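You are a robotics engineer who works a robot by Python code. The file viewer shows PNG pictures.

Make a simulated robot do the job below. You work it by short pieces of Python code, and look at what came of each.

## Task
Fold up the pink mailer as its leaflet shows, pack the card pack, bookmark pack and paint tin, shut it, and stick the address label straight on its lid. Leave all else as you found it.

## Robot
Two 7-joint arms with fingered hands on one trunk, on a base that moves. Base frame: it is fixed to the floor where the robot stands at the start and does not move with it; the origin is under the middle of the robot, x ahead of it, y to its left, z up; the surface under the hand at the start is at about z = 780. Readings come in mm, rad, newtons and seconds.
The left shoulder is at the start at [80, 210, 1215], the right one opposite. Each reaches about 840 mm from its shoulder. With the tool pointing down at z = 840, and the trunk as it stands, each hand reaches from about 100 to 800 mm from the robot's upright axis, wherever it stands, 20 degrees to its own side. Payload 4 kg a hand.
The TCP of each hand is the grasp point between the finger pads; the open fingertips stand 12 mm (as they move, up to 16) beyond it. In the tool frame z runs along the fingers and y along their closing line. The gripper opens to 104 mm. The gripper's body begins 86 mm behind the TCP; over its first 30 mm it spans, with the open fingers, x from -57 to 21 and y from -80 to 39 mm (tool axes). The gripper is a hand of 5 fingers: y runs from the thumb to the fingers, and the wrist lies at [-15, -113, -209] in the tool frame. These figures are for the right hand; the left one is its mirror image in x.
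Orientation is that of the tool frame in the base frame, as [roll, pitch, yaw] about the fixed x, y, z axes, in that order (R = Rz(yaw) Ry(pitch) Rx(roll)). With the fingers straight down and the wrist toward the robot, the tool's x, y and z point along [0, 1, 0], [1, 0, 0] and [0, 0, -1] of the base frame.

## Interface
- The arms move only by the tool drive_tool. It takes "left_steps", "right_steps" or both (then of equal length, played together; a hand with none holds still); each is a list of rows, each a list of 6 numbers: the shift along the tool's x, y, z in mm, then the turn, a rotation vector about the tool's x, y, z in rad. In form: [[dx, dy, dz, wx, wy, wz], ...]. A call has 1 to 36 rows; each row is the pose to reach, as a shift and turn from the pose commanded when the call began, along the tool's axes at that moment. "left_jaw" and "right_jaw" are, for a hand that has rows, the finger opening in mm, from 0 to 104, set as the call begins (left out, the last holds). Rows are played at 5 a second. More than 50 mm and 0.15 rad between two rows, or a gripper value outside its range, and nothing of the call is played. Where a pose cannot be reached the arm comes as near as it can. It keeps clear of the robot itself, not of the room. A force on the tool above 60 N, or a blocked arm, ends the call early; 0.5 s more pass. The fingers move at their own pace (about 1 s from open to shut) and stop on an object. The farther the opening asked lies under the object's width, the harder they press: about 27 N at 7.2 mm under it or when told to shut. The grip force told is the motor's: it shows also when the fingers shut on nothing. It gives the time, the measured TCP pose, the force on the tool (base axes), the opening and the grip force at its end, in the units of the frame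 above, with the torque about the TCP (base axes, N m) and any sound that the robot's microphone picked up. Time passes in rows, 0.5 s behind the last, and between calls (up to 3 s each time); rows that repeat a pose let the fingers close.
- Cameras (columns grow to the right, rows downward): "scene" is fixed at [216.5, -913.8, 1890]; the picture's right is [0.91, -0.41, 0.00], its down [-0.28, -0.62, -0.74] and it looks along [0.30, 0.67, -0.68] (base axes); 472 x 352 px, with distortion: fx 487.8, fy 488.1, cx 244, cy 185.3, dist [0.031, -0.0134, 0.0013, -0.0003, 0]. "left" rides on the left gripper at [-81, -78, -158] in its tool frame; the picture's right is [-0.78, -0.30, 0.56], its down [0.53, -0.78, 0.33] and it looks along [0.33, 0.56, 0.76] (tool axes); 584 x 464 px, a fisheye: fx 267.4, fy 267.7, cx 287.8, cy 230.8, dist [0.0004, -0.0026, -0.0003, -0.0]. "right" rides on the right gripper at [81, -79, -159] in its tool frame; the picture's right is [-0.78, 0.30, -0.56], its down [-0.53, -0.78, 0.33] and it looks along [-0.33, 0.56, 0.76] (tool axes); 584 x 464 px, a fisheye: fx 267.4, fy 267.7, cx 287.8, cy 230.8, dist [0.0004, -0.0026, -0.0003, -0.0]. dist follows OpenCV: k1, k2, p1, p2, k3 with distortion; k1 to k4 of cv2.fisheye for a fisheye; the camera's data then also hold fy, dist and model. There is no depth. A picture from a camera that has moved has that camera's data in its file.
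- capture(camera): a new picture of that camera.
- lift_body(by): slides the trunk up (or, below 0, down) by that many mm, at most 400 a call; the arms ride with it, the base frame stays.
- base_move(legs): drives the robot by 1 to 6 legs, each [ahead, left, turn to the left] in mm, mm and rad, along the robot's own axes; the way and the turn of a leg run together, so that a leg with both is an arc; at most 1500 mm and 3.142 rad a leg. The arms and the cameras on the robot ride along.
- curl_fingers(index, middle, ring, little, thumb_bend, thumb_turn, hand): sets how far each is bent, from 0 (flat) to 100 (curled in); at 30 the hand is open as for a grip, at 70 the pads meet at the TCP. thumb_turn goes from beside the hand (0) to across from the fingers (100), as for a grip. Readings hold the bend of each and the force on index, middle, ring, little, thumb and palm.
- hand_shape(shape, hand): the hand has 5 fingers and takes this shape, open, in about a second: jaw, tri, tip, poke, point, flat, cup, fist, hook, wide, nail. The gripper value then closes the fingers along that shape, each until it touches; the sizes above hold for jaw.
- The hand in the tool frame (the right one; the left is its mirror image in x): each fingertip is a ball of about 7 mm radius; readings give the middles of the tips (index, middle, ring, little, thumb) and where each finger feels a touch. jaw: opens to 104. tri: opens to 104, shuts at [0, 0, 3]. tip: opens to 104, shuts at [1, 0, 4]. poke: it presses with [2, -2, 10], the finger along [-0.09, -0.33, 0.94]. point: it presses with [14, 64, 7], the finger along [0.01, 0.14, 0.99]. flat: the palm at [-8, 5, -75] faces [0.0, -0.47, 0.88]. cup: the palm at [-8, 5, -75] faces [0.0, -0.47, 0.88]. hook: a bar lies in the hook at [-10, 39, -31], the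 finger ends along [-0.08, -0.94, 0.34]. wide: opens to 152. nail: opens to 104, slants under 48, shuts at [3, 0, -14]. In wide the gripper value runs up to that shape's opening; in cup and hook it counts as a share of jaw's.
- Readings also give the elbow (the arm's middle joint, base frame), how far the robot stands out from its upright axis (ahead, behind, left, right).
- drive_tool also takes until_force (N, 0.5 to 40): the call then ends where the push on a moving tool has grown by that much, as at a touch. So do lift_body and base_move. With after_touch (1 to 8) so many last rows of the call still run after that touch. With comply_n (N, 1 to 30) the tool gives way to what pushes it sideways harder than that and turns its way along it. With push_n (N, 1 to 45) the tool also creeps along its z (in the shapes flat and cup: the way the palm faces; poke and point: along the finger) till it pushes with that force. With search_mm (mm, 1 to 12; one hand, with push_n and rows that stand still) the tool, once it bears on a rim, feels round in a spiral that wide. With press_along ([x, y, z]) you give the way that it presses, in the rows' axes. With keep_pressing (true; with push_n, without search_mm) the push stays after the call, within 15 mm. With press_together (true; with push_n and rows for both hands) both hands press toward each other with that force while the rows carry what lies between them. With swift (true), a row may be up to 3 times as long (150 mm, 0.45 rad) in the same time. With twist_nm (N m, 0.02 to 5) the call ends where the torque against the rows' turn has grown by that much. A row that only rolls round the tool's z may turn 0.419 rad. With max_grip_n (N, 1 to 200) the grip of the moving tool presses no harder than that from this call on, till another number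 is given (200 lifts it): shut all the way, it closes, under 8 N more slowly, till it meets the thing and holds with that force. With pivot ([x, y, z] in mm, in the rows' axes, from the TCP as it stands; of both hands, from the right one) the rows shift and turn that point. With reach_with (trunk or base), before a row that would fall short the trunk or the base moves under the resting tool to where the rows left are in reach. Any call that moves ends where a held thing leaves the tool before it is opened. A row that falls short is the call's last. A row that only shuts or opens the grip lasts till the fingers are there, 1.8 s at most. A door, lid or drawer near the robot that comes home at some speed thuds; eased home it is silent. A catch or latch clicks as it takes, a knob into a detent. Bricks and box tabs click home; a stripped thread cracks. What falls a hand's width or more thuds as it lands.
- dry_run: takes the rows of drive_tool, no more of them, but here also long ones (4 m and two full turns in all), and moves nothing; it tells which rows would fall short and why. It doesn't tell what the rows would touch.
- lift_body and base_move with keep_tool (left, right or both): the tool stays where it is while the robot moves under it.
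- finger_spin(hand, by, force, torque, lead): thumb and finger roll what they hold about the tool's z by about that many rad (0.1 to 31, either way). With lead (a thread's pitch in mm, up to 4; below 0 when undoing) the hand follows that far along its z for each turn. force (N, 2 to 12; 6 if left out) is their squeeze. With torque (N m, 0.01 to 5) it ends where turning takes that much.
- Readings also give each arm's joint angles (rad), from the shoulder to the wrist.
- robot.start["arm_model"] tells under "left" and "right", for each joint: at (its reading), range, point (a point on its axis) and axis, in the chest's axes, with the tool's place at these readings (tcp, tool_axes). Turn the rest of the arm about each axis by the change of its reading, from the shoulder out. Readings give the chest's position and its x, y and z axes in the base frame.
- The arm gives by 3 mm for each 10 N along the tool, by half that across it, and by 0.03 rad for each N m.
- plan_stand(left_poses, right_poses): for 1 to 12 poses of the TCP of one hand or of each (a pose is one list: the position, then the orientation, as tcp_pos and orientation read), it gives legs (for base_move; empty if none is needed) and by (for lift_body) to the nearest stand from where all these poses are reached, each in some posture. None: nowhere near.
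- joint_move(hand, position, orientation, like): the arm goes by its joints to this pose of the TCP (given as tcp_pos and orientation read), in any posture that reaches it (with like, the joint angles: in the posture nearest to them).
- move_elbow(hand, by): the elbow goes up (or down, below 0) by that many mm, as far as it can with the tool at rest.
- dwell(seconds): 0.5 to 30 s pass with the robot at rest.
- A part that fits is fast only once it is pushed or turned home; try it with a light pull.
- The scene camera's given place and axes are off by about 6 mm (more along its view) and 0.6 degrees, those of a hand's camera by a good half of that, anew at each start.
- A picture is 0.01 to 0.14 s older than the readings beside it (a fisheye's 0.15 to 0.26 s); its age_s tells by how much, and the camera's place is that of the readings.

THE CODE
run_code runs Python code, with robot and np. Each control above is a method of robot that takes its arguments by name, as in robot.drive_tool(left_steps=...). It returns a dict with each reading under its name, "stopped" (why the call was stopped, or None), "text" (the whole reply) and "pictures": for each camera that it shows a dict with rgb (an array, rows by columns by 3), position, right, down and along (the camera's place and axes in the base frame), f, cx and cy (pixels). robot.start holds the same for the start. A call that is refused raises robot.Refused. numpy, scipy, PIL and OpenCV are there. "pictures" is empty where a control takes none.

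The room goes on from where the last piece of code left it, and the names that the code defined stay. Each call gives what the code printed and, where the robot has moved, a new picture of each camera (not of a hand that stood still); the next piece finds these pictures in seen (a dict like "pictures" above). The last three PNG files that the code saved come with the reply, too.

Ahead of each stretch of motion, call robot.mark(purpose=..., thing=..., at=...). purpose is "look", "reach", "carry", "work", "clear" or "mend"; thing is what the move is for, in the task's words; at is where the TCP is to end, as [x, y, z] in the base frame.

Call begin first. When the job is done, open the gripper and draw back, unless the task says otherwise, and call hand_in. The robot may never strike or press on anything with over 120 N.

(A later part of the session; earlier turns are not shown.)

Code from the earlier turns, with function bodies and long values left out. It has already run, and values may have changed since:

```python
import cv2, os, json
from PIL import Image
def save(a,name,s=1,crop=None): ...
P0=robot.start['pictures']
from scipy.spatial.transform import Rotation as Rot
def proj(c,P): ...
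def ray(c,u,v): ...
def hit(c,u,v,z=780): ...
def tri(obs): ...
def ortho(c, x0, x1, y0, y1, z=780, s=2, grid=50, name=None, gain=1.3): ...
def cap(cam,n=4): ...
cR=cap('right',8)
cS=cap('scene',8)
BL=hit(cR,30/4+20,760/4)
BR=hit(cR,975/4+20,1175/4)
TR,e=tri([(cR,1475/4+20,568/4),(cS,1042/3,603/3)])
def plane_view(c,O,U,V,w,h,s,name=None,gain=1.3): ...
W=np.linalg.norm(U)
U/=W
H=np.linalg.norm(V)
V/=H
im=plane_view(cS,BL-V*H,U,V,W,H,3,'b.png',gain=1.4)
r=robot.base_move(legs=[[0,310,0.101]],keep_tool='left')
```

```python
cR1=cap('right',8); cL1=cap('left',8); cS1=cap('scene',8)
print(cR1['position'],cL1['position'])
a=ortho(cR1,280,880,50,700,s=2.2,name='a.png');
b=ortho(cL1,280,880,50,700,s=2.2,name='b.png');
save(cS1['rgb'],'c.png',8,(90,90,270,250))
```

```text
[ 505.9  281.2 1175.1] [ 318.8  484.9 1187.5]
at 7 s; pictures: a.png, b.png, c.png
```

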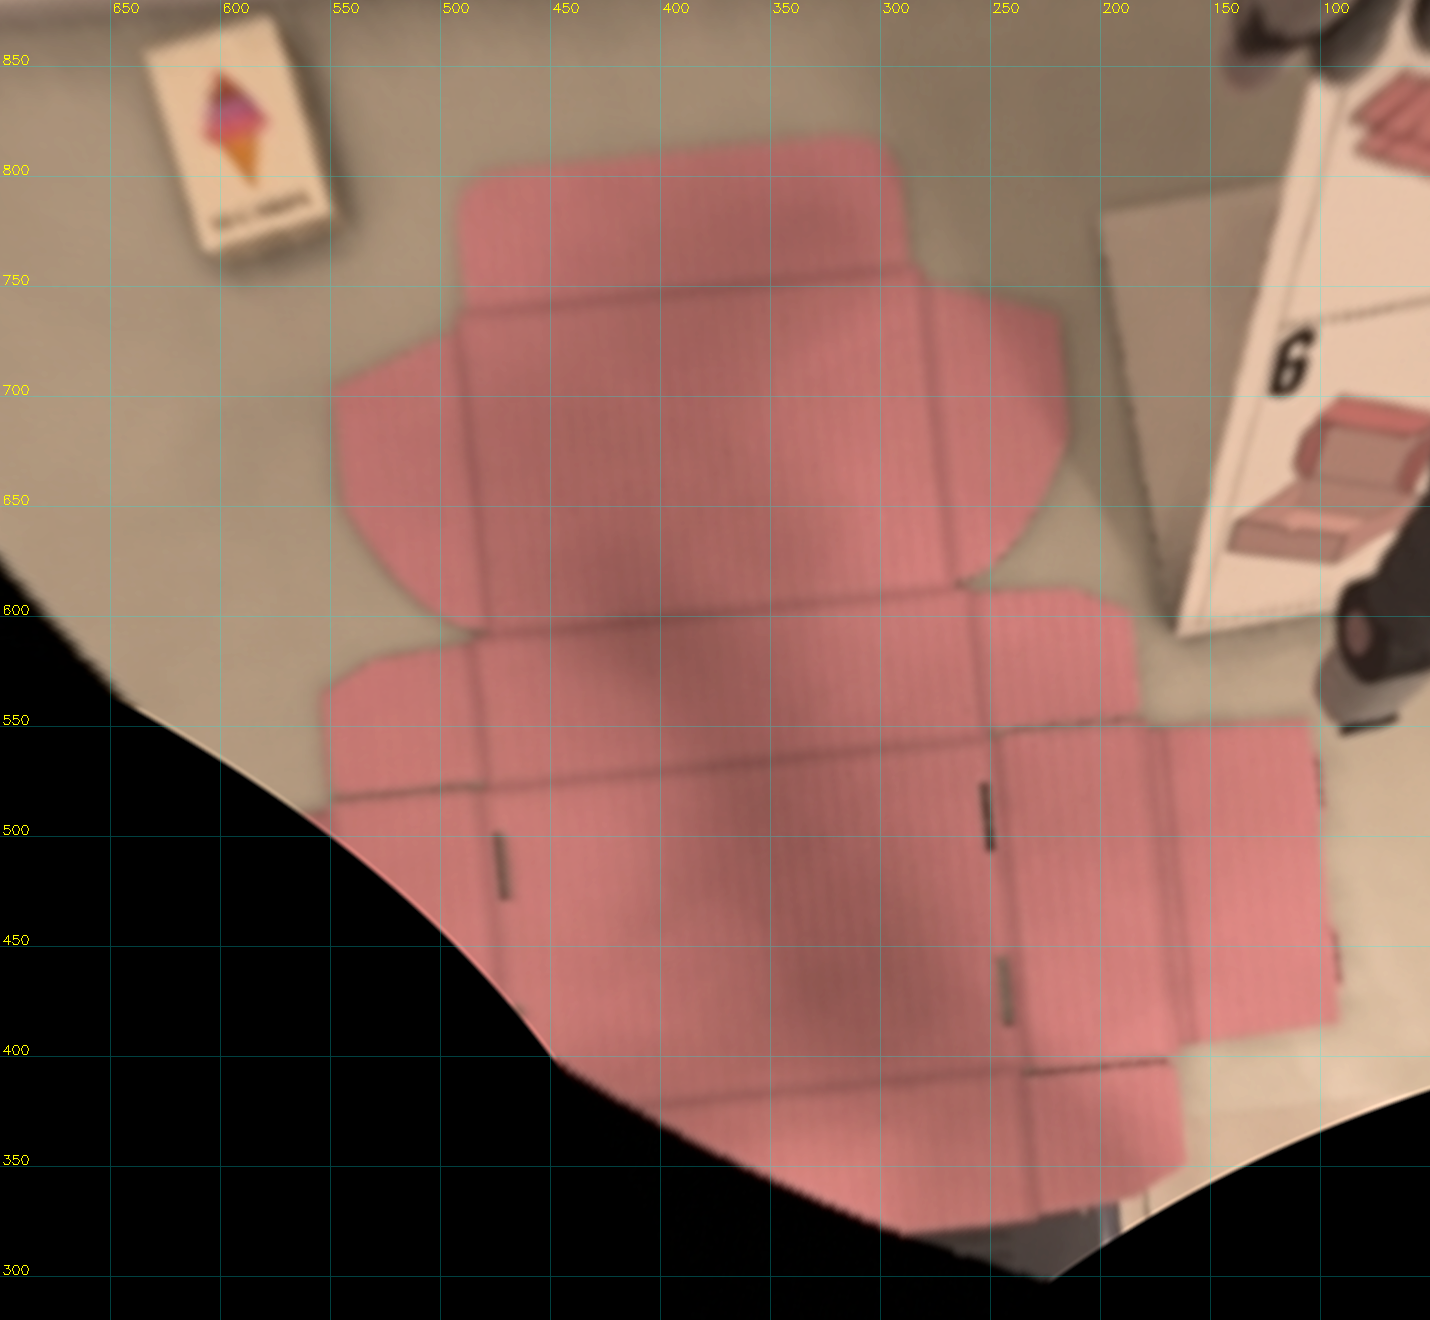

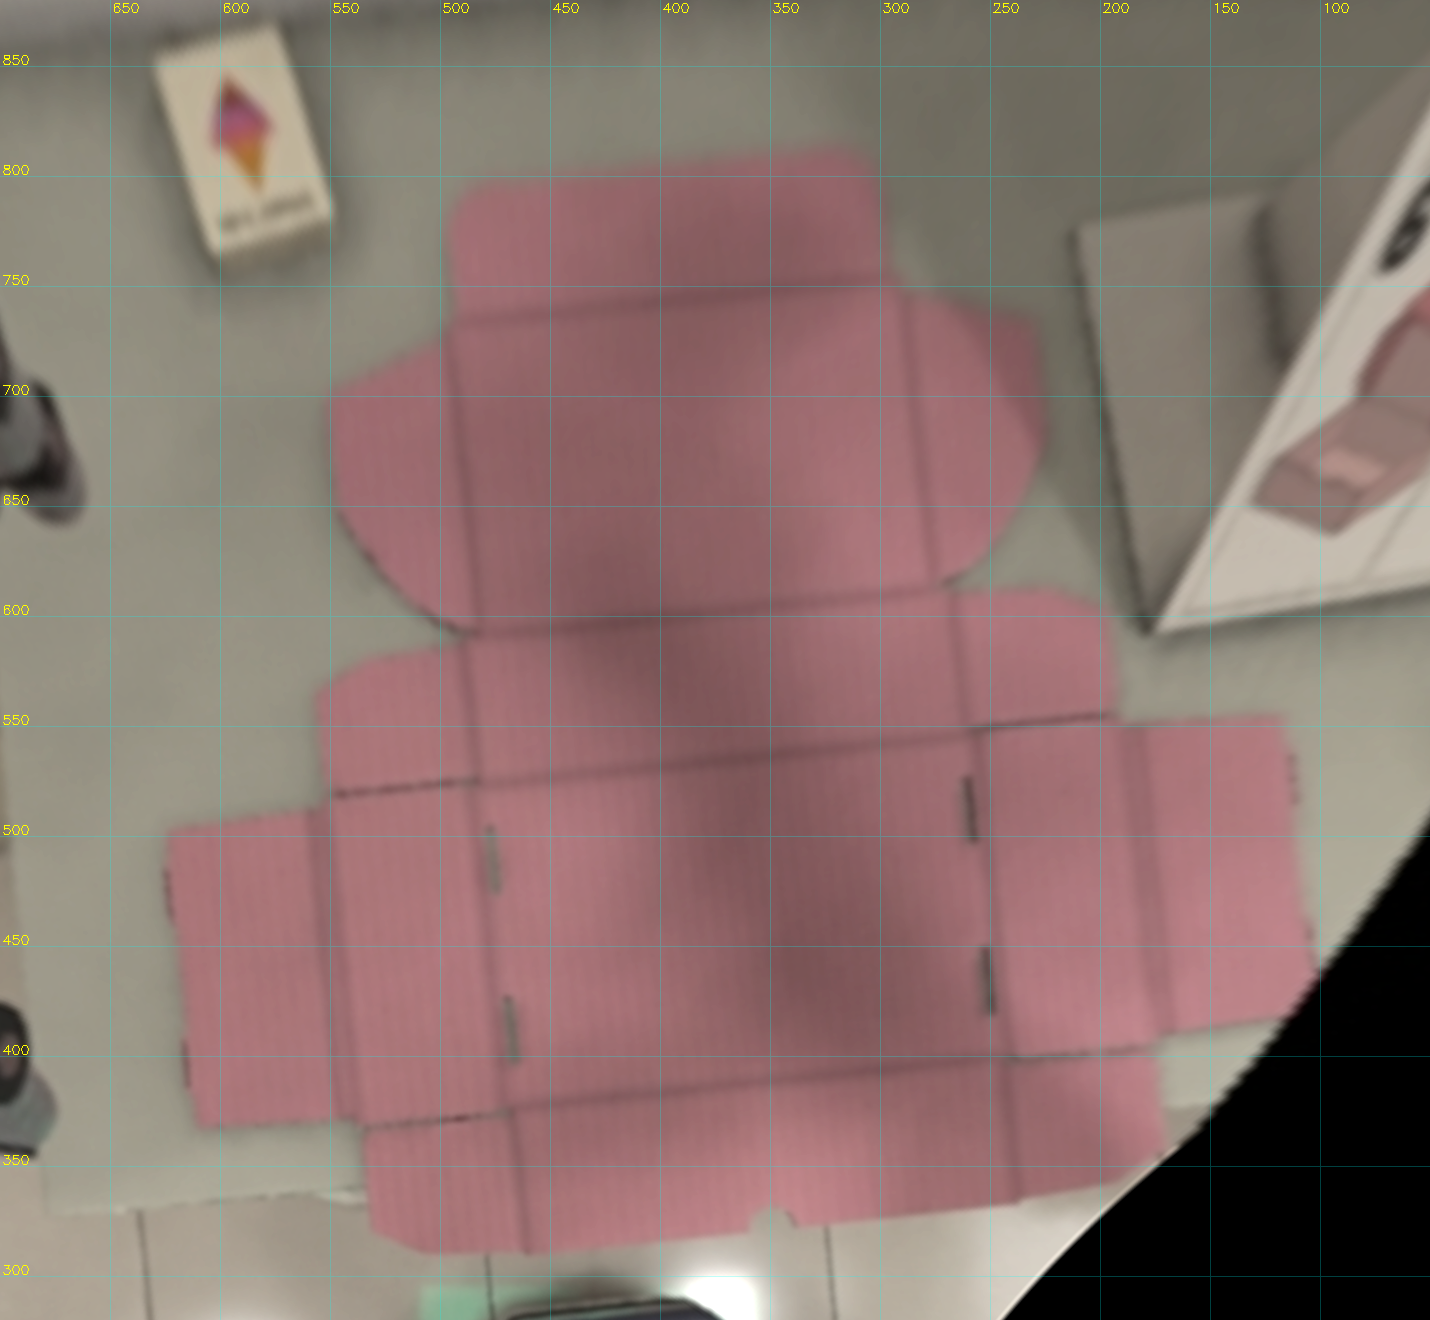

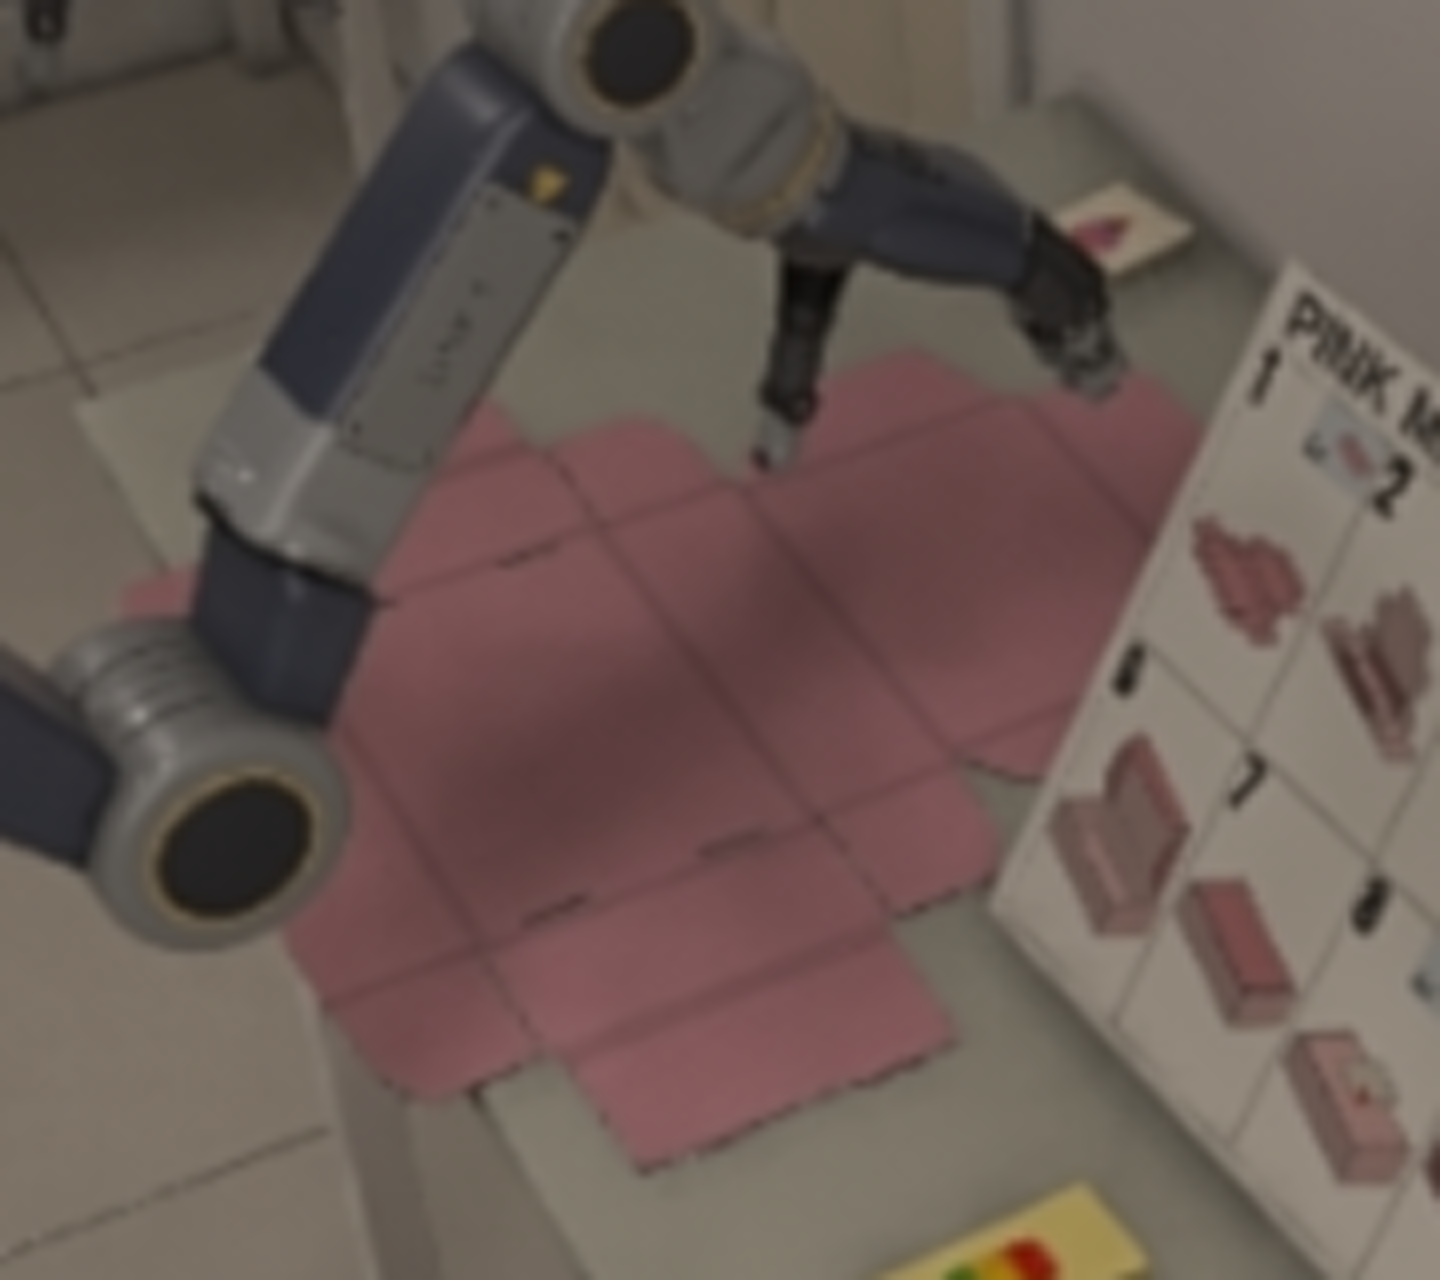

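```python
from scipy.optimize import least_squares
A=ortho(cR1,280,880,50,700,s=2.2,grid=0).astype(np.float32);B=ortho(cL1,280,880,50,700,s=2.2,grid=0).astype(np.float32)
def feat(im,kind):
    if kind=='c':
        f=np.log(im[...,0]+5)-np.log(im[...,1]+5); return cv2.GaussianBlur(f,(0,0),2)
    f=np.log(im.sum(2)+5); return cv2.GaussianBlur(f,(0,0),2)-cv2.GaussianBlur(f,(0,0),8)
pts={'bBL':((483,790),(483,782),'g'),'bBR':((995,735),(975,731),'g'),'bFR':((1022,1068),(1003,1056),'g'),
'slotL':((502,866),(494,859),'g'),'slotRb':((987,817),(970,810),'g'),'slotRf':((1006,991),(989,981),'g'),
'wTL':((473,635),(465,633),'g'),'wTR':((968,590),(952,590),'g'),'lFL':((457,320),(447,325),'c'),'lFR':((922,275),(902,288),'c'),
'inRb':((1310,719),(1285,715),'c'),'stand':((1100,213),(1076,228),'g'),'leafBL':((1178,636),(1155,633),'g'),
'tuckL':((468,187),(460,195),'c'),'tuckR':((885,143),(865,152),'c'),'lflapL':((335,385),(333,392),'c'),'lflapR':((1060,313),(1040,322),'c'),
'earBL':((320,688),(316,688),'c'),'earBR':((1125,605),(1108,605),'c'),'earFR':((1183,1162),(1163,1152),'c'),'sideRf':((1180,1050),(1160,1040),'c'),'sideRb':((1145,720),(1125,718),'c'),
'card':((235,130),(240,133),'c')}
M={}
for k,(pa,pb,kind) in pts.items():
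    fa=feat(A,kind);fb=feat(B,kind);h=32;sr=10
    t=fa[pa[1]-h:pa[1]+h+1,pa[0]-h:pa[0]+h+1];w=fb[pb[1]-h-sr:pb[1]+h+sr+1,pb[0]-h-sr:pb[0]+h+sr+1]
    m=cv2.matchTemplate(w,t,cv2.TM_CCOEFF_NORMED);m2=cv2.resize(m,None,fx=5,fy=5,interpolation=cv2.INTER_CUBIC)
    _,mx,_,loc=cv2.minMaxLoc(m2);q=(pb[0]-sr+(loc[0]-2)/5,pb[1]-sr+(loc[1]-2)/5)
    Xa=np.array([880-pa[1]/2.2,700-pa[0]/2.2,780]);Xb=np.array([880-q[1]/2.2,700-q[0]/2.2,780])
    M[k]=(proj(cR1,Xa),proj(cL1,Xb),Xa)
    X,e=tri([(cR1,*M[k][0]),(cL1,*M[k][1])])
    print(k,round(mx,2),np.round(Xb-Xa,1)[:2],np.round(X,1),e)
```

```text
bBL 0.94 [2.1 3.8] [522.4 483.1 777.9] [array([-0. , -1.3]), array([1.1, 0.4])]
bBR 0.92 [1.6 8.8] [549.4 249.5 771.9] [array([-0.5, -2.5]), array([1.9, 0.3])]
bFR 0.93 [5.2 8. ] [397.3 238.4 777.7] [array([-1. , -3.1]), array([2.5, 0.1])]
slotL 0.69 [4.3 3.8] [488.3 473.9 780.2] [array([-0.1, -2. ]), array([1.6, 0.5])]
slotRb 0.95 [3.5 7.5] [511.5 253.7 775.7] [array([-0.6, -2.7]), array([2.1, 0.3])]
slotRf 0.9 [5.7 8.5] [432.7 246.  777.8] [array([-1. , -3.4]), array([2.7, 0.2])]
wTL 0.78 [0.3 3.8] [593.2 488.1 775.9] [array([ 0. , -0.8]), array([0.6, 0.2])]
wTR 0.82 [0.4 8.5] [616.8 261.4 770.1] [array([-0.2, -1.9]), array([1.5, 0.3])]
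lFL 1.0 [-3.8  4.4] [739.4 496.9 771.4] [array([-0.,  0.]), array([ 0., -0.])]
lFR 0.99 [-4.2  9.4] [766.8 281.7 763.4] [array([ 0. , -0.8]), array([0.6, 0.2])]
inRb 0.98 [ 2.1 11.5] [557.4 104.5 771.7] [array([-1. , -2.7]), array([ 2.1, -0.1])]
stand 0.88 [-4.8  9.7] [797.2 197.  761.9] [array([ 0. , -0.7]), array([0.6, 0.2])]
leafBL 0.71 [-0.7 10.1] [595.8 163.2 768.1] [array([-0.5, -2. ]), array([1.5, 0.1])]
tuckL 1.0 [-5.2  3.5] [800.3 491.1 771.7] [array([-0.1,  0.3]), array([-0.2, -0.1])]
tuckR 0.99 [-5.2  8.4] [828.2 298.8 764. ] [array([ 0. , -0.3]), array([0.3, 0.1])]
lflapL 1.0 [-3.   2.2] [707.2 550.9 774.8] [array([-0.1,  0.2]), array([-0.1, -0.1])]
lflapR 0.99 [-3.  10.5] [750.  216.8 762.6] [array([-0. , -1.3]), array([1. , 0.3])]
earBL 1.0 [0.3 2.5] [568.2 556.9 777.6] [array([ 0. , -0.5]), array([0.4, 0.2])]
earBR 0.99 [ 0.5 10.3] [610.6 188.6 768.8] [array([-0.5, -2.3]), array([1.8, 0.2])]
earFR 0.97 [6.2 8.9] [355.3 165.7 778.9] [array([-1.3, -3. ]), array([ 2.4, -0.1])]
sideRf 1.0 [4.8 9.7] [405.5 166.3 776.7] [array([-1.2, -3. ]), array([ 2.4, -0.1])]
sideRb 1.0 [ 1.3 10.6] [556.8 180.  770.2] [array([-0.7, -2.6]), array([2. , 0.1])]
card 0.99 [-2.4 -2.9] [817.8 590.4 782. ] [array([-0.2,  0.6]), array([-0.4, -0.2])]
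at 7 s; pictures: none, as the robot has not moved
```

```python
def adj(c,d):
    Rm=np.array([c['right'],c['down'],c['along']]).T
    R2=Rm@Rot.from_rotvec(d[3:]).as_matrix()
    c2=dict(c);c2['position']=np.array(c['position'])+Rm@d[:3];c2['right'],c2['down'],c2['along']=R2.T
    return c2
keys=[k for k in M if k!='card']
def res(x):
    cr=adj(cR1,x[:6]);cl=adj(cL1,x[6:12]);o=[x[:3]/3.5,x[3:6]/0.006,x[6:9]/3.5,x[9:12]/0.006,[(x[12]-782)/2]]
    for k in keys:
        o.append((hit(cr,*M[k][0],x[12])-hit(cl,*M[k][1],x[12]))[:2]/0.5)
    return np.concatenate(o)
s=least_squares(res,np.r_[np.zeros(12),782],loss='soft_l1',x_scale=np.r_[[1]*3,[.002]*3,[1]*3,[.002]*3,1])
print(np.round(s.x,4))
CAL={'right':s.x[:6].copy(),'left':s.x[6:12].copy(),'scene':np.zeros(6)}
cr=adj(cR1,CAL['right']);cl=adj(cL1,CAL['left'])
for k in M:
    X,e=tri([(cr,*M[k][0]),(cl,*M[k][1])]);print(k,np.round(X,1),e)
save(cR1['rgb'],'a.png',8,(220,160,400,390))
save(cL1['rgb'],'b.png',8,(180,170,350,380))
```

```text
[-2.962300e+00 -2.193500e+00  2.928500e+00  1.000000e-04  3.000000e-04
  1.200000e-03  1.364900e+00 -3.561000e-01 -6.239000e+00  5.400000e-03
 -3.000000e-03  1.000000e-04  7.822043e+02]
bBL [523.3 480.8 782. ] [array([ 0., -0.]), array([0., 0.])]
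bBR [547.8 251.  781.6] [array([ 0., -0.]), array([0., 0.])]
bFR [398.4 239.1 782.2] [array([0., 0.]), array([-0.,  0.])]
slotL [489.6 472.  783.5] [array([-0. , -0.4]), array([0.3, 0.1])]
slotRb [511.  254.8 783.8] [array([ 0., -0.]), array([0., 0.])]
slotRf [433.6 246.7 783.2] [array([-0.1, -0.4]), array([0.3, 0. ])]
wTL [592.9 485.3 782. ] [array([-0., -0.]), array([0., 0.])]
wTR [612.8 263.1 782.4] [array([ 0., -0.]), array([0., 0.])]
lFL [734.7 492.8 781.3] [array([-0., -0.]), array([0.1, 0. ])]
lFR [755.  283.6 780.9] [array([ 0., -0.]), array([0.1, 0. ])]
inRb [554.9 109.8 782.1] [array([ 0. , -0.1]), array([0.1, 0. ])]
stand [780.7 203.7 783.2] [array([0. , 0.2]), array([-0.2, -0. ])]
leafBL [591.9 167.9 780.6] [array([0.2, 0.4]), array([-0.3,  0. ])]
tuckL [793.  486.8 783.2] [array([-0.1,  0. ]), array([-0., -0.])]
tuckR [813.  300.2 782.8] [array([-0., -0.]), array([0.1, 0. ])]
lflapL [704.8 546.8 782.4] [array([-0. ,  0.1]), array([-0., -0.])]
lflapR [737.6 221.7 781.5] [array([ 0. , -0.1]), array([0.1, 0. ])]
earBL [569.2 554.3 781.3] [array([-0. ,  0.1]), array([-0.1,  0. ])]
earBR [606.2 192.7 781.9] [array([ 0. , -0.1]), array([0.1, 0. ])]
earFR [356.3 167.  782.4] [array([0.1, 0. ]), array([-0.,  0.])]
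sideRf [406.3 168.  781.5] [array([0., 0.]), array([-0.,  0.])]
sideRb [554.7 183.4 780.8] [array([ 0., -0.]), array([0., 0.])]
card [812.6 585.1 791. ] [array([-0., -0.]), array([ 0.1, -0. ])]
at 7 s; pictures: a.png, b.png
```

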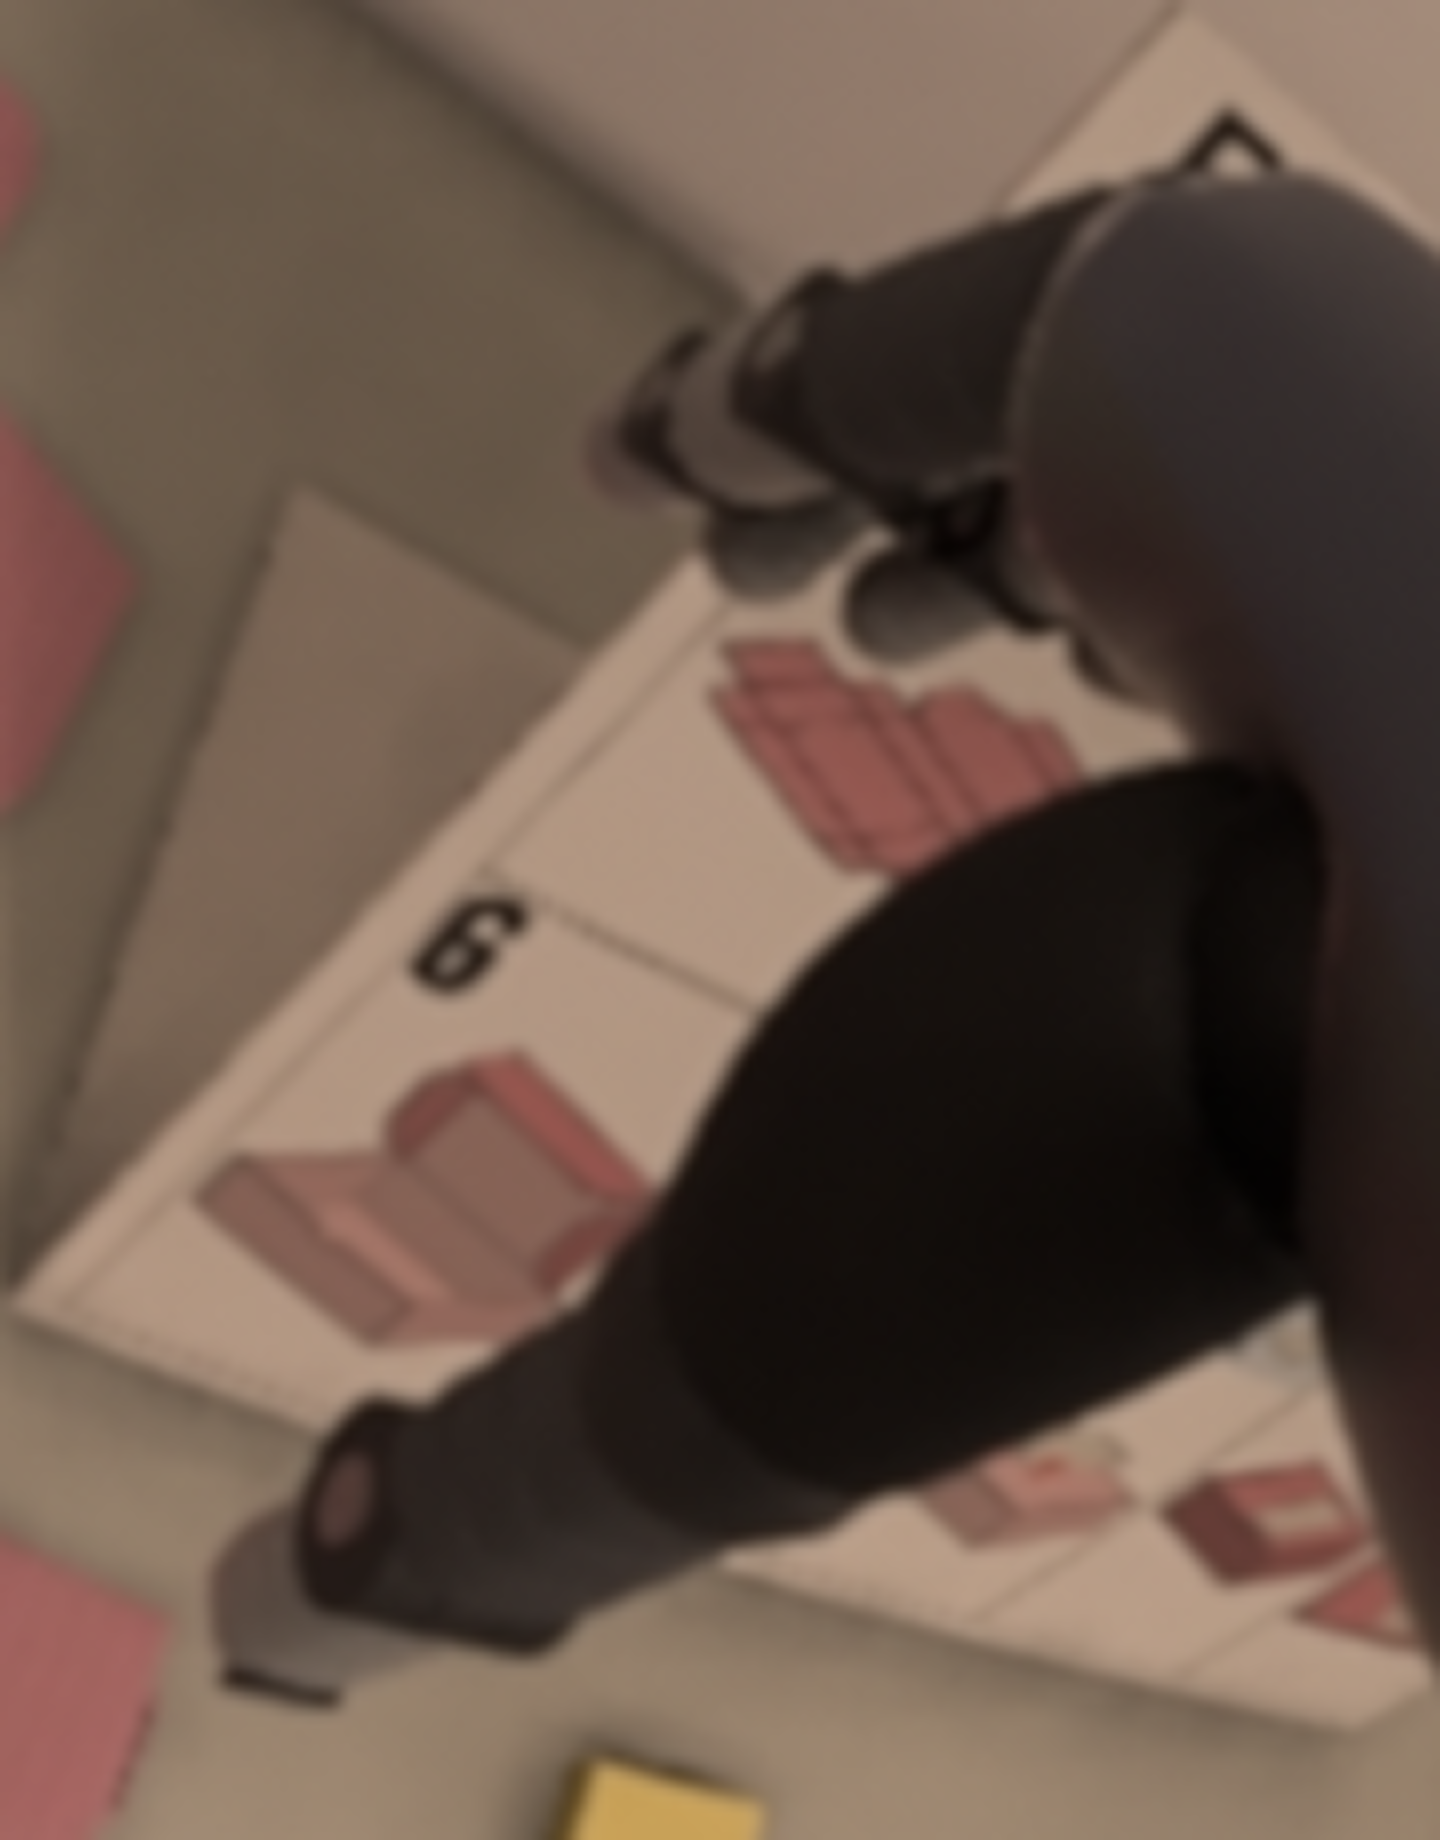

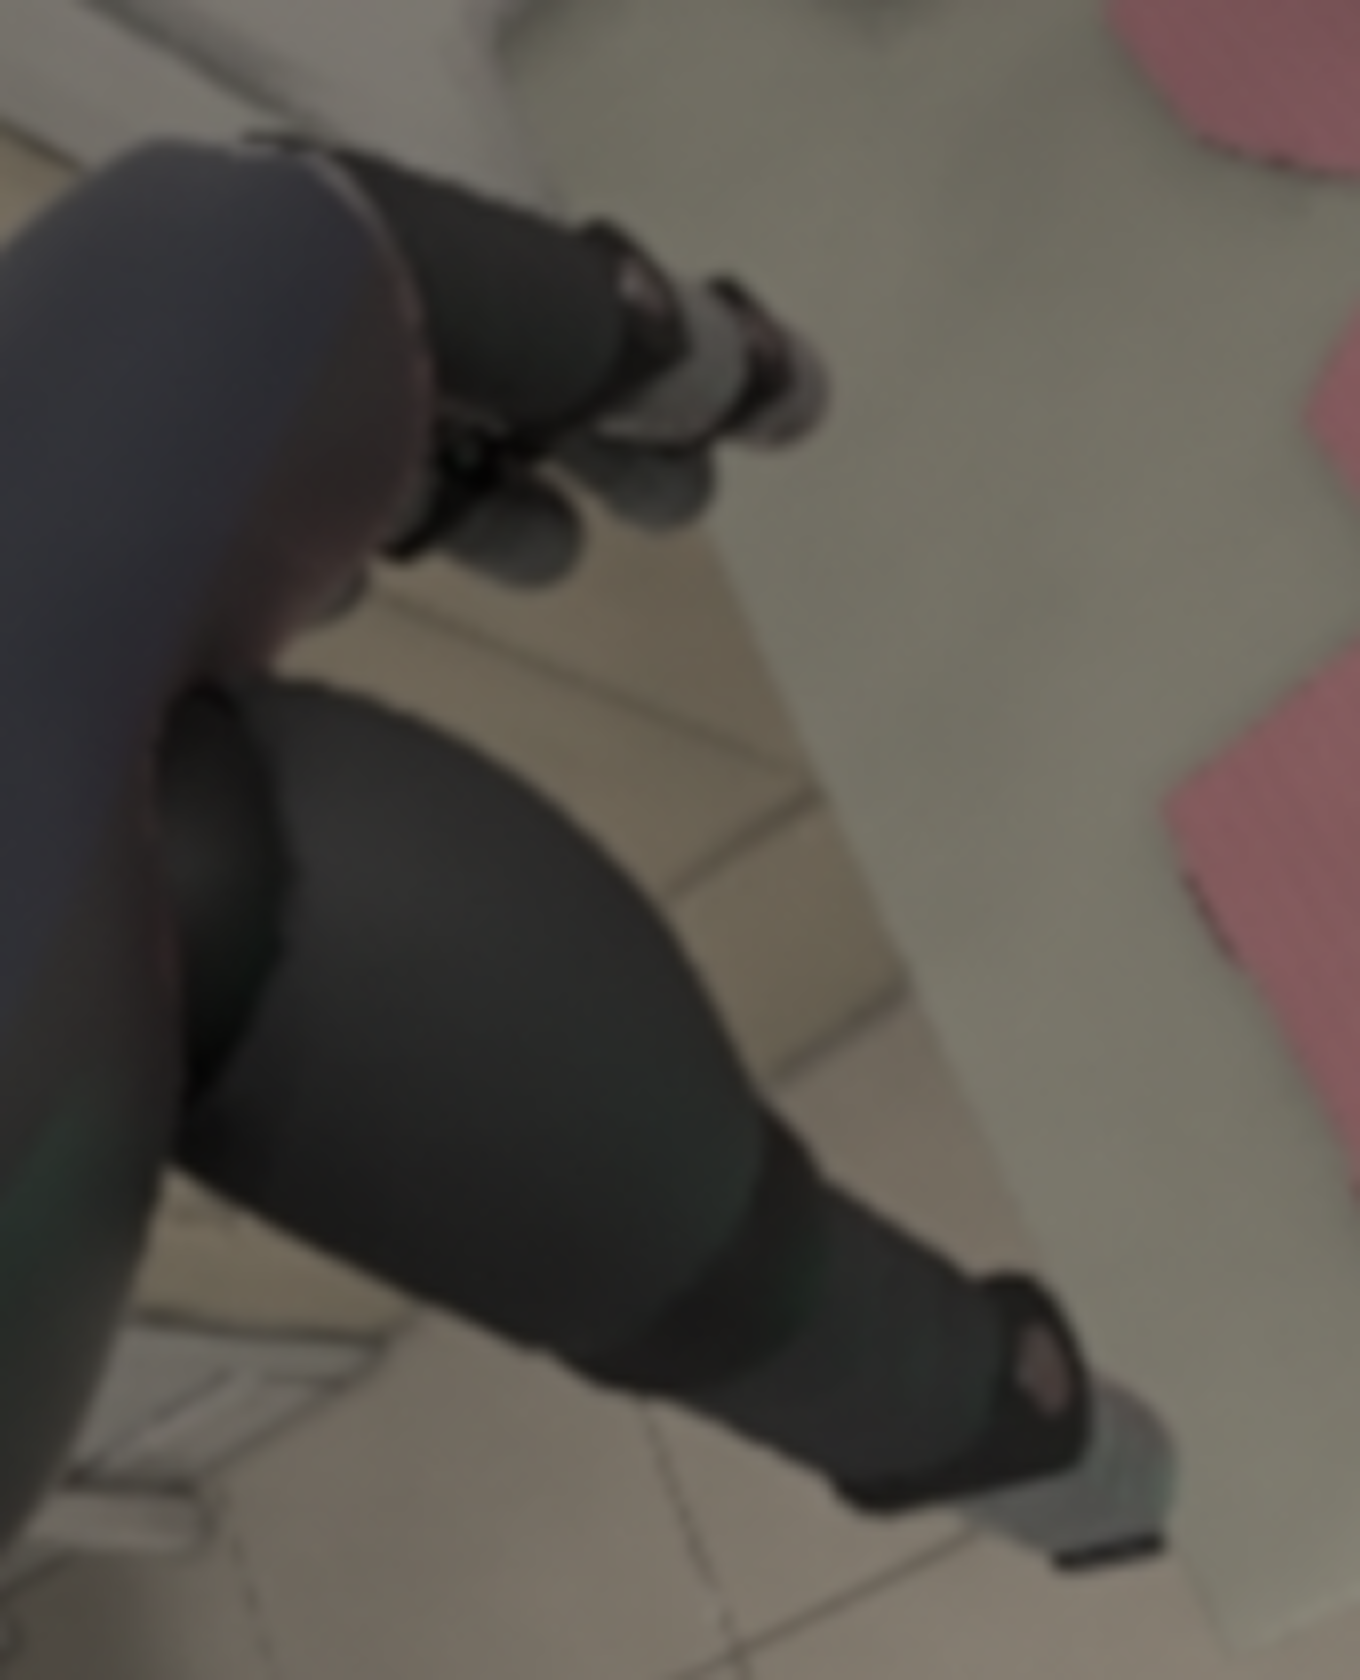

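```python
BOX={'o':np.array([460.5,360.0,780.]),'a':np.radians(5.4)}
def BR_(): return Rot.from_euler('z',BOX['a']).as_matrix()
def B2W(p): return np.asarray(p,float)@BR_().T+BOX['o']
def W2B(p): return (np.asarray(p,float)-BOX['o'])@BR_()
def orthoB(c,u0,u1,v0,v1,w=2,s=3,grid=20,name=None,gain=1.4):
    us=np.arange(u1,u0,-1/s);vs=np.arange(v1,v0,-1/s)
    X,Y=np.meshgrid(us,vs,indexing='ij')
    uv=proj(c,B2W(np.stack([X,Y,np.full_like(X,w)],-1))).astype(np.float32)
    im=cv2.remap(c['rgb'],uv[...,0],uv[...,1],cv2.INTER_CUBIC)
    im=np.clip(im.astype(float)*gain,0,255).astype(np.uint8)
    if grid:
        ov=im.copy()
        for x in np.arange(np.ceil(u0/grid)*grid,u1,grid):
            r=int(round((u1-x)*s));cv2.line(ov,(0,r),(im.shape[1],r),(0,255,255),1)
        for y in np.arange(np.ceil(v0/grid)*grid,v1,grid):
            q=int(round((v1-y)*s));cv2.line(ov,(q,0),(q,im.shape[0]),(0,255,255),1)
        im=cv2.addWeighted(im,0.8,ov,0.2,0)
        for x in np.arange(np.ceil(u0/grid)*grid,u1,grid):
            r=int(round((u1-x)*s));cv2.putText(im,str(int(x)),(2,r-2),0,0.45,(255,255,0),1)
        for y in np.arange(np.ceil(v0/grid)*grid,v1,grid):
            q=int(round((v1-y)*s));cv2.putText(im,str(int(y)),(q+2,12),0,0.42,(255,255,0),1)
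    if name: Image.fromarray(im).save(name)
    return im
orthoB(cl,-160,370,-280,280,name='a.png')
# crease profiles
from scipy.signal import find_peaks
for c,n in((cl,'L'),(cr,'R')):
    im=orthoB(c,-160,370,-280,280,s=4,grid=0).astype(float);g=np.log(im.sum(2)+5);g=cv2.GaussianBlur(g,(0,0),3)-cv2.GaussianBlur(g,(0,0),12)
    ch=np.log(im[...,0]+5)-np.log(im[...,1]+5)
    for v in(80,-80):
        q=int((280-v)*4);p=g[:,q-50:q+50].mean(1);pk,_=find_peaks(-p,height=0.012)
        e=np.abs(np.gradient(cv2.GaussianBlur(ch,(0,0),3)[:,q-30:q+30].mean(1)));pe,_=find_peaks(e,height=0.008)
        print(n,'v',v,'creases u',370-pk/4,'edges',370-pe/4)
    for u in(-105,-35,0,35,105,200,250,315):
        q=int((370-u)*4);p=g[q-35:q+35].mean(0);pk,_=find_peaks(-p,height=0.010)
        e=np.abs(np.gradient(cv2.GaussianBlur(ch,(0,0),3)[q-15:q+15].mean(0)));pe,_=find_peaks(e,height=0.008)
        print(n,'u',u,'creases v',280-pk/4,'edges',280-pe/4)
```

```text
L v 80 creases u [287.25 142.5   74.25 -74.5 ] edges [-142.5]
L v -80 creases u [ 288.5   143.25   75.    -73.5  -139.  ] edges [-140.5]
L u -105 creases v [ 181.    144.25  111.   -114.5  -210.75 -218.  ] edges [ 181.5 -183.5]
L u -35 creases v [ 258.25  190.75  182.25  115.5   108.5  -111.   -184.25 -192.   -258.75] edges [ 259.25  111.5   106.25 -260.  ]
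L u 0 creases v [ 256.5   191.    182.5   115.25 -116.75 -184.5  -191.75] edges [ 256.75 -257.25]
L u 35 creases v [ 259.    190.75  183.    115.5   109.   -110.75 -184.25 -191.75 -258.5 ] edges [ 259.75  112.25  107.   -259.75]
L u 105 creases v [ 185.25  113.   -111.75 -211.75 -218.   -225.   -230.25 -234.75] edges [ 183.25 -182.25]
L u 200 creases v [ 162.5   105.25 -103.5  -160.75 -190.5  -252.25] edges [ 163.   -158.75]
L u 250 creases v [ 166.75  105.75 -103.5  -163.25 -186.5  -272.  ] edges [ 165.75 -162.25]
L u 315 creases v [209.5  104.25 -99.75] edges [103.   -98.25]
R v 80 creases u [287.5 142.5  74.5 -74.  -83. ] edges [350.75 -58.75 -63.25 -66.75 -68.25 -70.   -73.75]
R v -80 creases u [ 288.75  143.5    75.25  -73.25 -144.5 ] edges [ 350.25 -145.   -157.5 ]
R u -105 creases v [  67.75   59.25   52.5    49.75   44.75   33.25   21.5  -114.5 ] edges [  58.     48.75   46.75   44.75   36.75   27.75   25.25   21.     19.
   14.75 -183.5 ]
R u -35 creases v [ 110.25 -110.75 -184.75 -192.5  -259.75] edges [ 104.5 -107.5 -112.5 -260.5]
R u 0 creases v [ 137.    114.5    -5.25  -20.5   -43.25 -117.   -185.   -192.  ] edges [ 130.   -257.75]
R u 35 creases v [ 169.    109.75  -19.75  -27.75  -35.5  -109.75 -118.   -184.75 -192.25
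 -259.5 ] edges [ 159.5   106.5  -260.25]
R u 105 creases v [ 252.25  183.75  112.75  -34.25 -111.75 -185.25 -210.25 -217.75 -226.
 -233.   -239.25 -244.   -276.  ] edges [ 183.5 -183.  -274.5]
R u 200 creases v [ 161.25  105.25 -103.25 -163.   -190.75 -228.   -243.25 -267.75 -275.5 ] edges [ 162.25 -157.75]
R u 250 creases v [ 166.25  105.75 -103.5  -164.5  -187.   -245.25 -272.75] edges [ 165.25 -163.  ]
R u 315 creases v [ 212.25  201.75  186.    103.75 -100.75 -267.  ] edges [102.5 -98.5]
at 7 s; pictures: a.png
```

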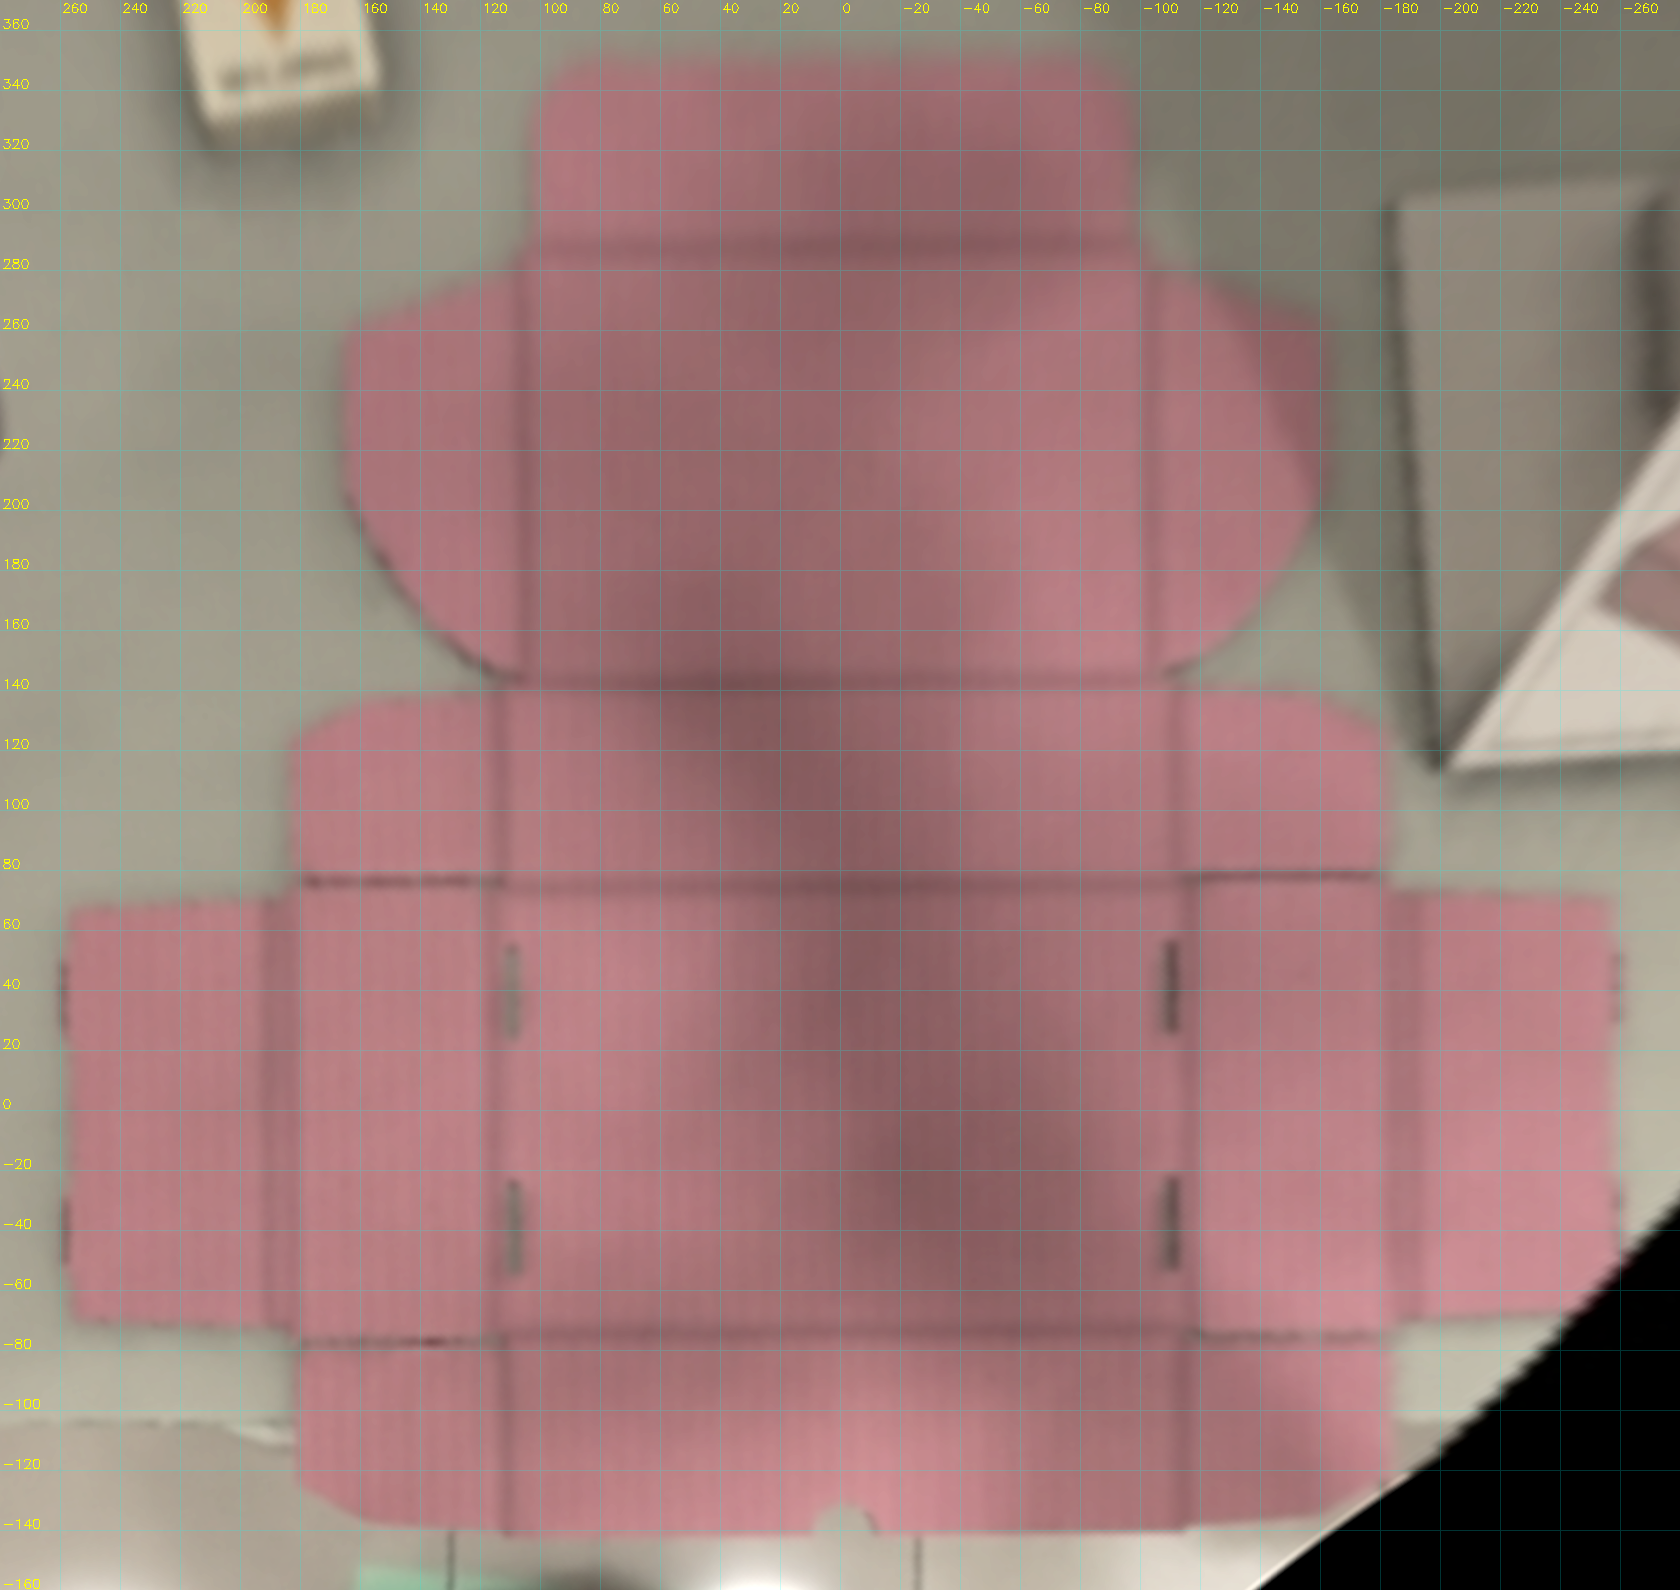

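```python
from scipy.spatial.transform import Slerp
BOX={'o':np.array([460.9,359.7,780.]),'a':np.radians(5.75)}
ST={'r':r}
R0=np.array([[0,1,0],[1,0,0],[0,0,-1.]]).T
def RT(yaw=0,pitch=0,roll=0):
    # tool orientation in the box frame -> world. yaw to the left, pitch = fingers forward, roll = top leans to the hand's right
    Rb=Rot.from_euler('z',yaw,degrees=True).as_matrix()@Rot.from_euler('x',roll,degrees=True).as_matrix()@Rot.from_euler('y',-pitch,degrees=True).as_matrix()@R0
    return BR_()@Rb
def pose(h,r=None):
    r=r or ST['r'];return np.array(r[h+'_tcp_pos'],float),Rot.from_euler('xyz',r[h+'_orientation']).as_matrix()
def PT(pB,R,off=(0,0,0)):
    # pose that puts tool point off at box point pB
    return (B2W(pB)-R@np.array(off,float),R)
def tipsB(h,r=None):
    r=r or ST['r'];p,R=pose(h,r);return W2B(p+np.array(r[h+'_fingertips'])@R.T)
CMD={}
def cost(a,b,v,w):
    return max(np.linalg.norm(b[0]-a[0])/v,Rot.from_matrix(a[1].T@b[1]).magnitude()/w,1e-6)
def resample(start,wps,v,w,n=None,ease=True):
    ps=[start]+list(wps);t=np.r_[0,np.cumsum([cost(ps[i],ps[i+1],v,w) for i in range(len(ps)-1)])]
    T=t[-1]
    if n is None: n=int(np.ceil(T*(1.0)+(1.0 if ease and T>2 else 0)-1e-6)) or 1
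    if ease and n>=3:
        wt=np.ones(n);wt[0]=wt[-1]=0.5;s=np.cumsum(wt)/wt.sum()*T
    else: s=np.arange(1,n+1)/n*T
    s=np.minimum(s,T)
    sl=Slerp(t,Rot.from_matrix([p[1] for p in ps]));Pp=np.array([p[0] for p in ps])
    return [(np.array([np.interp(x,t,Pp[:,k]) for k in range(3)]),sl(x).as_matrix()) for x in s]
def torows(ref,ps):
    return [np.round(np.r_[ref[1].T@(p-ref[0]),Rot.from_matrix(ref[1].T@R).as_rotvec()],4).tolist() for p,R in ps]
def plan(left=None,right=None,v=40,w=0.13,ref=None,ease=True,raw=False,hold=0):
    H={k:x for k,x in(('left',left),('right',right)) if x is not None}
    refs={h:(ref[h] if ref and h in ref else pose(h)) for h in H}
    if raw: out={h:list(H[h]) for h in H}
    else:
        n=max(len(resample(refs[h],H[h],v,w,ease=ease)) for h in H)
        out={h:resample(refs[h],H[h],v,w,n,ease) for h in H}
    for h in H: out[h]+= [out[h][-1]]*hold
    return refs,out
def brief(r,hands=('left','right')):
    print('t',r.get('clock'),'stopped:',r['stopped'],{k:r[k] for k in r if 'sound' in k or 'heard' in k})
    for h in hands:
        if h+'_tcp_pos' not in r: continue
        p,R=pose(h,r);t=np.round(tipsB(h,r),1)
        print(' ',h,'tcpB',np.round(W2B(p),1).tolist(),'F(B)',np.round(np.array(r[h+'_contact_force'])@BR_(),1).tolist(),'ff',r[h+'_finger forces'],'gap',r[h+'_finger_gap'],'grip',r[h+'_grasp_force'])
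        print('     tips',t.tolist(),'elbowB',np.round(W2B(r[h+'_elbow'])).tolist(),'q',np.round(r[h+'_joint angles'],2).tolist())
    extra=[l for l in r['text'].split('\n') if not l.startswith(('clock','left_','right_','trunk travel','robot x','stands out','chest ')) or 'touch' in l]
    if extra: print('  ',extra)
LOG=[]
def upd(r,show=True,hands=('left','right')):
    ST['r']={**ST['r'],**r};LOG.append({k:v for k,v in r.items() if k!='pictures'})
    if show: brief(r,hands)
    return r
def go(left=None,right=None,v=40,w=0.13,ref=None,ease=True,raw=False,hold=0,dry=False,show=True,**kw):
    refs,out=plan(left,right,v,w,ref,ease,raw,hold)
    if dry:
        d=robot.dry_run(**{h+'_steps':torows(refs[h],out[h])[:36] for h in out});print(len(list(out.values())[0]),'rows:',d['text']);return d
    n=len(list(out.values())[0])
    for i in range(0,n,36):
        r=robot.drive_tool(**{h+'_steps':torows(refs[h],out[h][i:i+36]) for h in out},**kw)
        for h in out: refs[h]=CMD[h]=out[h][min(i+36,n)-1]
        upd(r,show and (i+36>=n or r['stopped']),tuple(out))
        if r['stopped']: break
    return r
def mark(p,t,pose_): robot.mark(purpose=p,thing=t,at=np.round(pose_[0]).tolist())
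def C(cam,n=3): return adj(cap(cam,n),CAL[cam])
THB={'left':np.array([0,-59.1,2.2]),'right':np.array([0,-59.3,2.1])}
def front_pose(th,pitch,r=52,v=92,yaw=-20):
    t=np.radians(th);c=np.array([-74.4,2])+r*np.array([-np.cos(t),np.sin(t)])+9*np.array([-np.sin(t),-np.cos(t)])
    return PT([c[0],v,c[1]],RT(yaw,pitch),THB['left'])
Lpre=[PT([-175,110,60],RT(-20,40),THB['left']),PT([-160,95,-20],RT(-20,45),THB['left'])]
Larc=[front_pose(th,np.interp(th,[30,105],[45,22])) for th in range(-15,106,10)]
Rpre=[PT([-8,-62,70],RT(90)),PT([-8,-62,22],RT(90))]
go(left=Lpre+Larc,right=Rpre,dry=True);
print(np.round(RT(90).T@BR_(),2))
```

```text
15 rows: left hand would fall short: row 6, 7, 8, 9, 10, 11, 12 (row 6: joint 1, 3 at its end (1 is at the shoulder); short by 34.0 mm and 0.122 rad; another posture of the arm reaches the last pose; with reach_with the robot looks for a place from which the rows are in reach)
left fingertips at the last pose, as now bent (base frame): [[484.0, 411.0, 878.0], [490.0, 427.0, 877.0], [494.0, 444.0, 881.0], [488.0, 461.0, 898.0], [381.0, 444.0, 835.0]]
right fingertips at the last pose, as now bent (base frame): [[447.0, 353.0, 799.0], [464.0, 356.0, 798.0], [481.0, 358.0, 802.0], [496.0, 357.0, 821.0], [465.0, 237.0, 800.0]]
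[[-1.  0.  0.]
 [ 0.  1.  0.]
 [ 0.  0. -1.]]
at 7 s; pictures: scene
```

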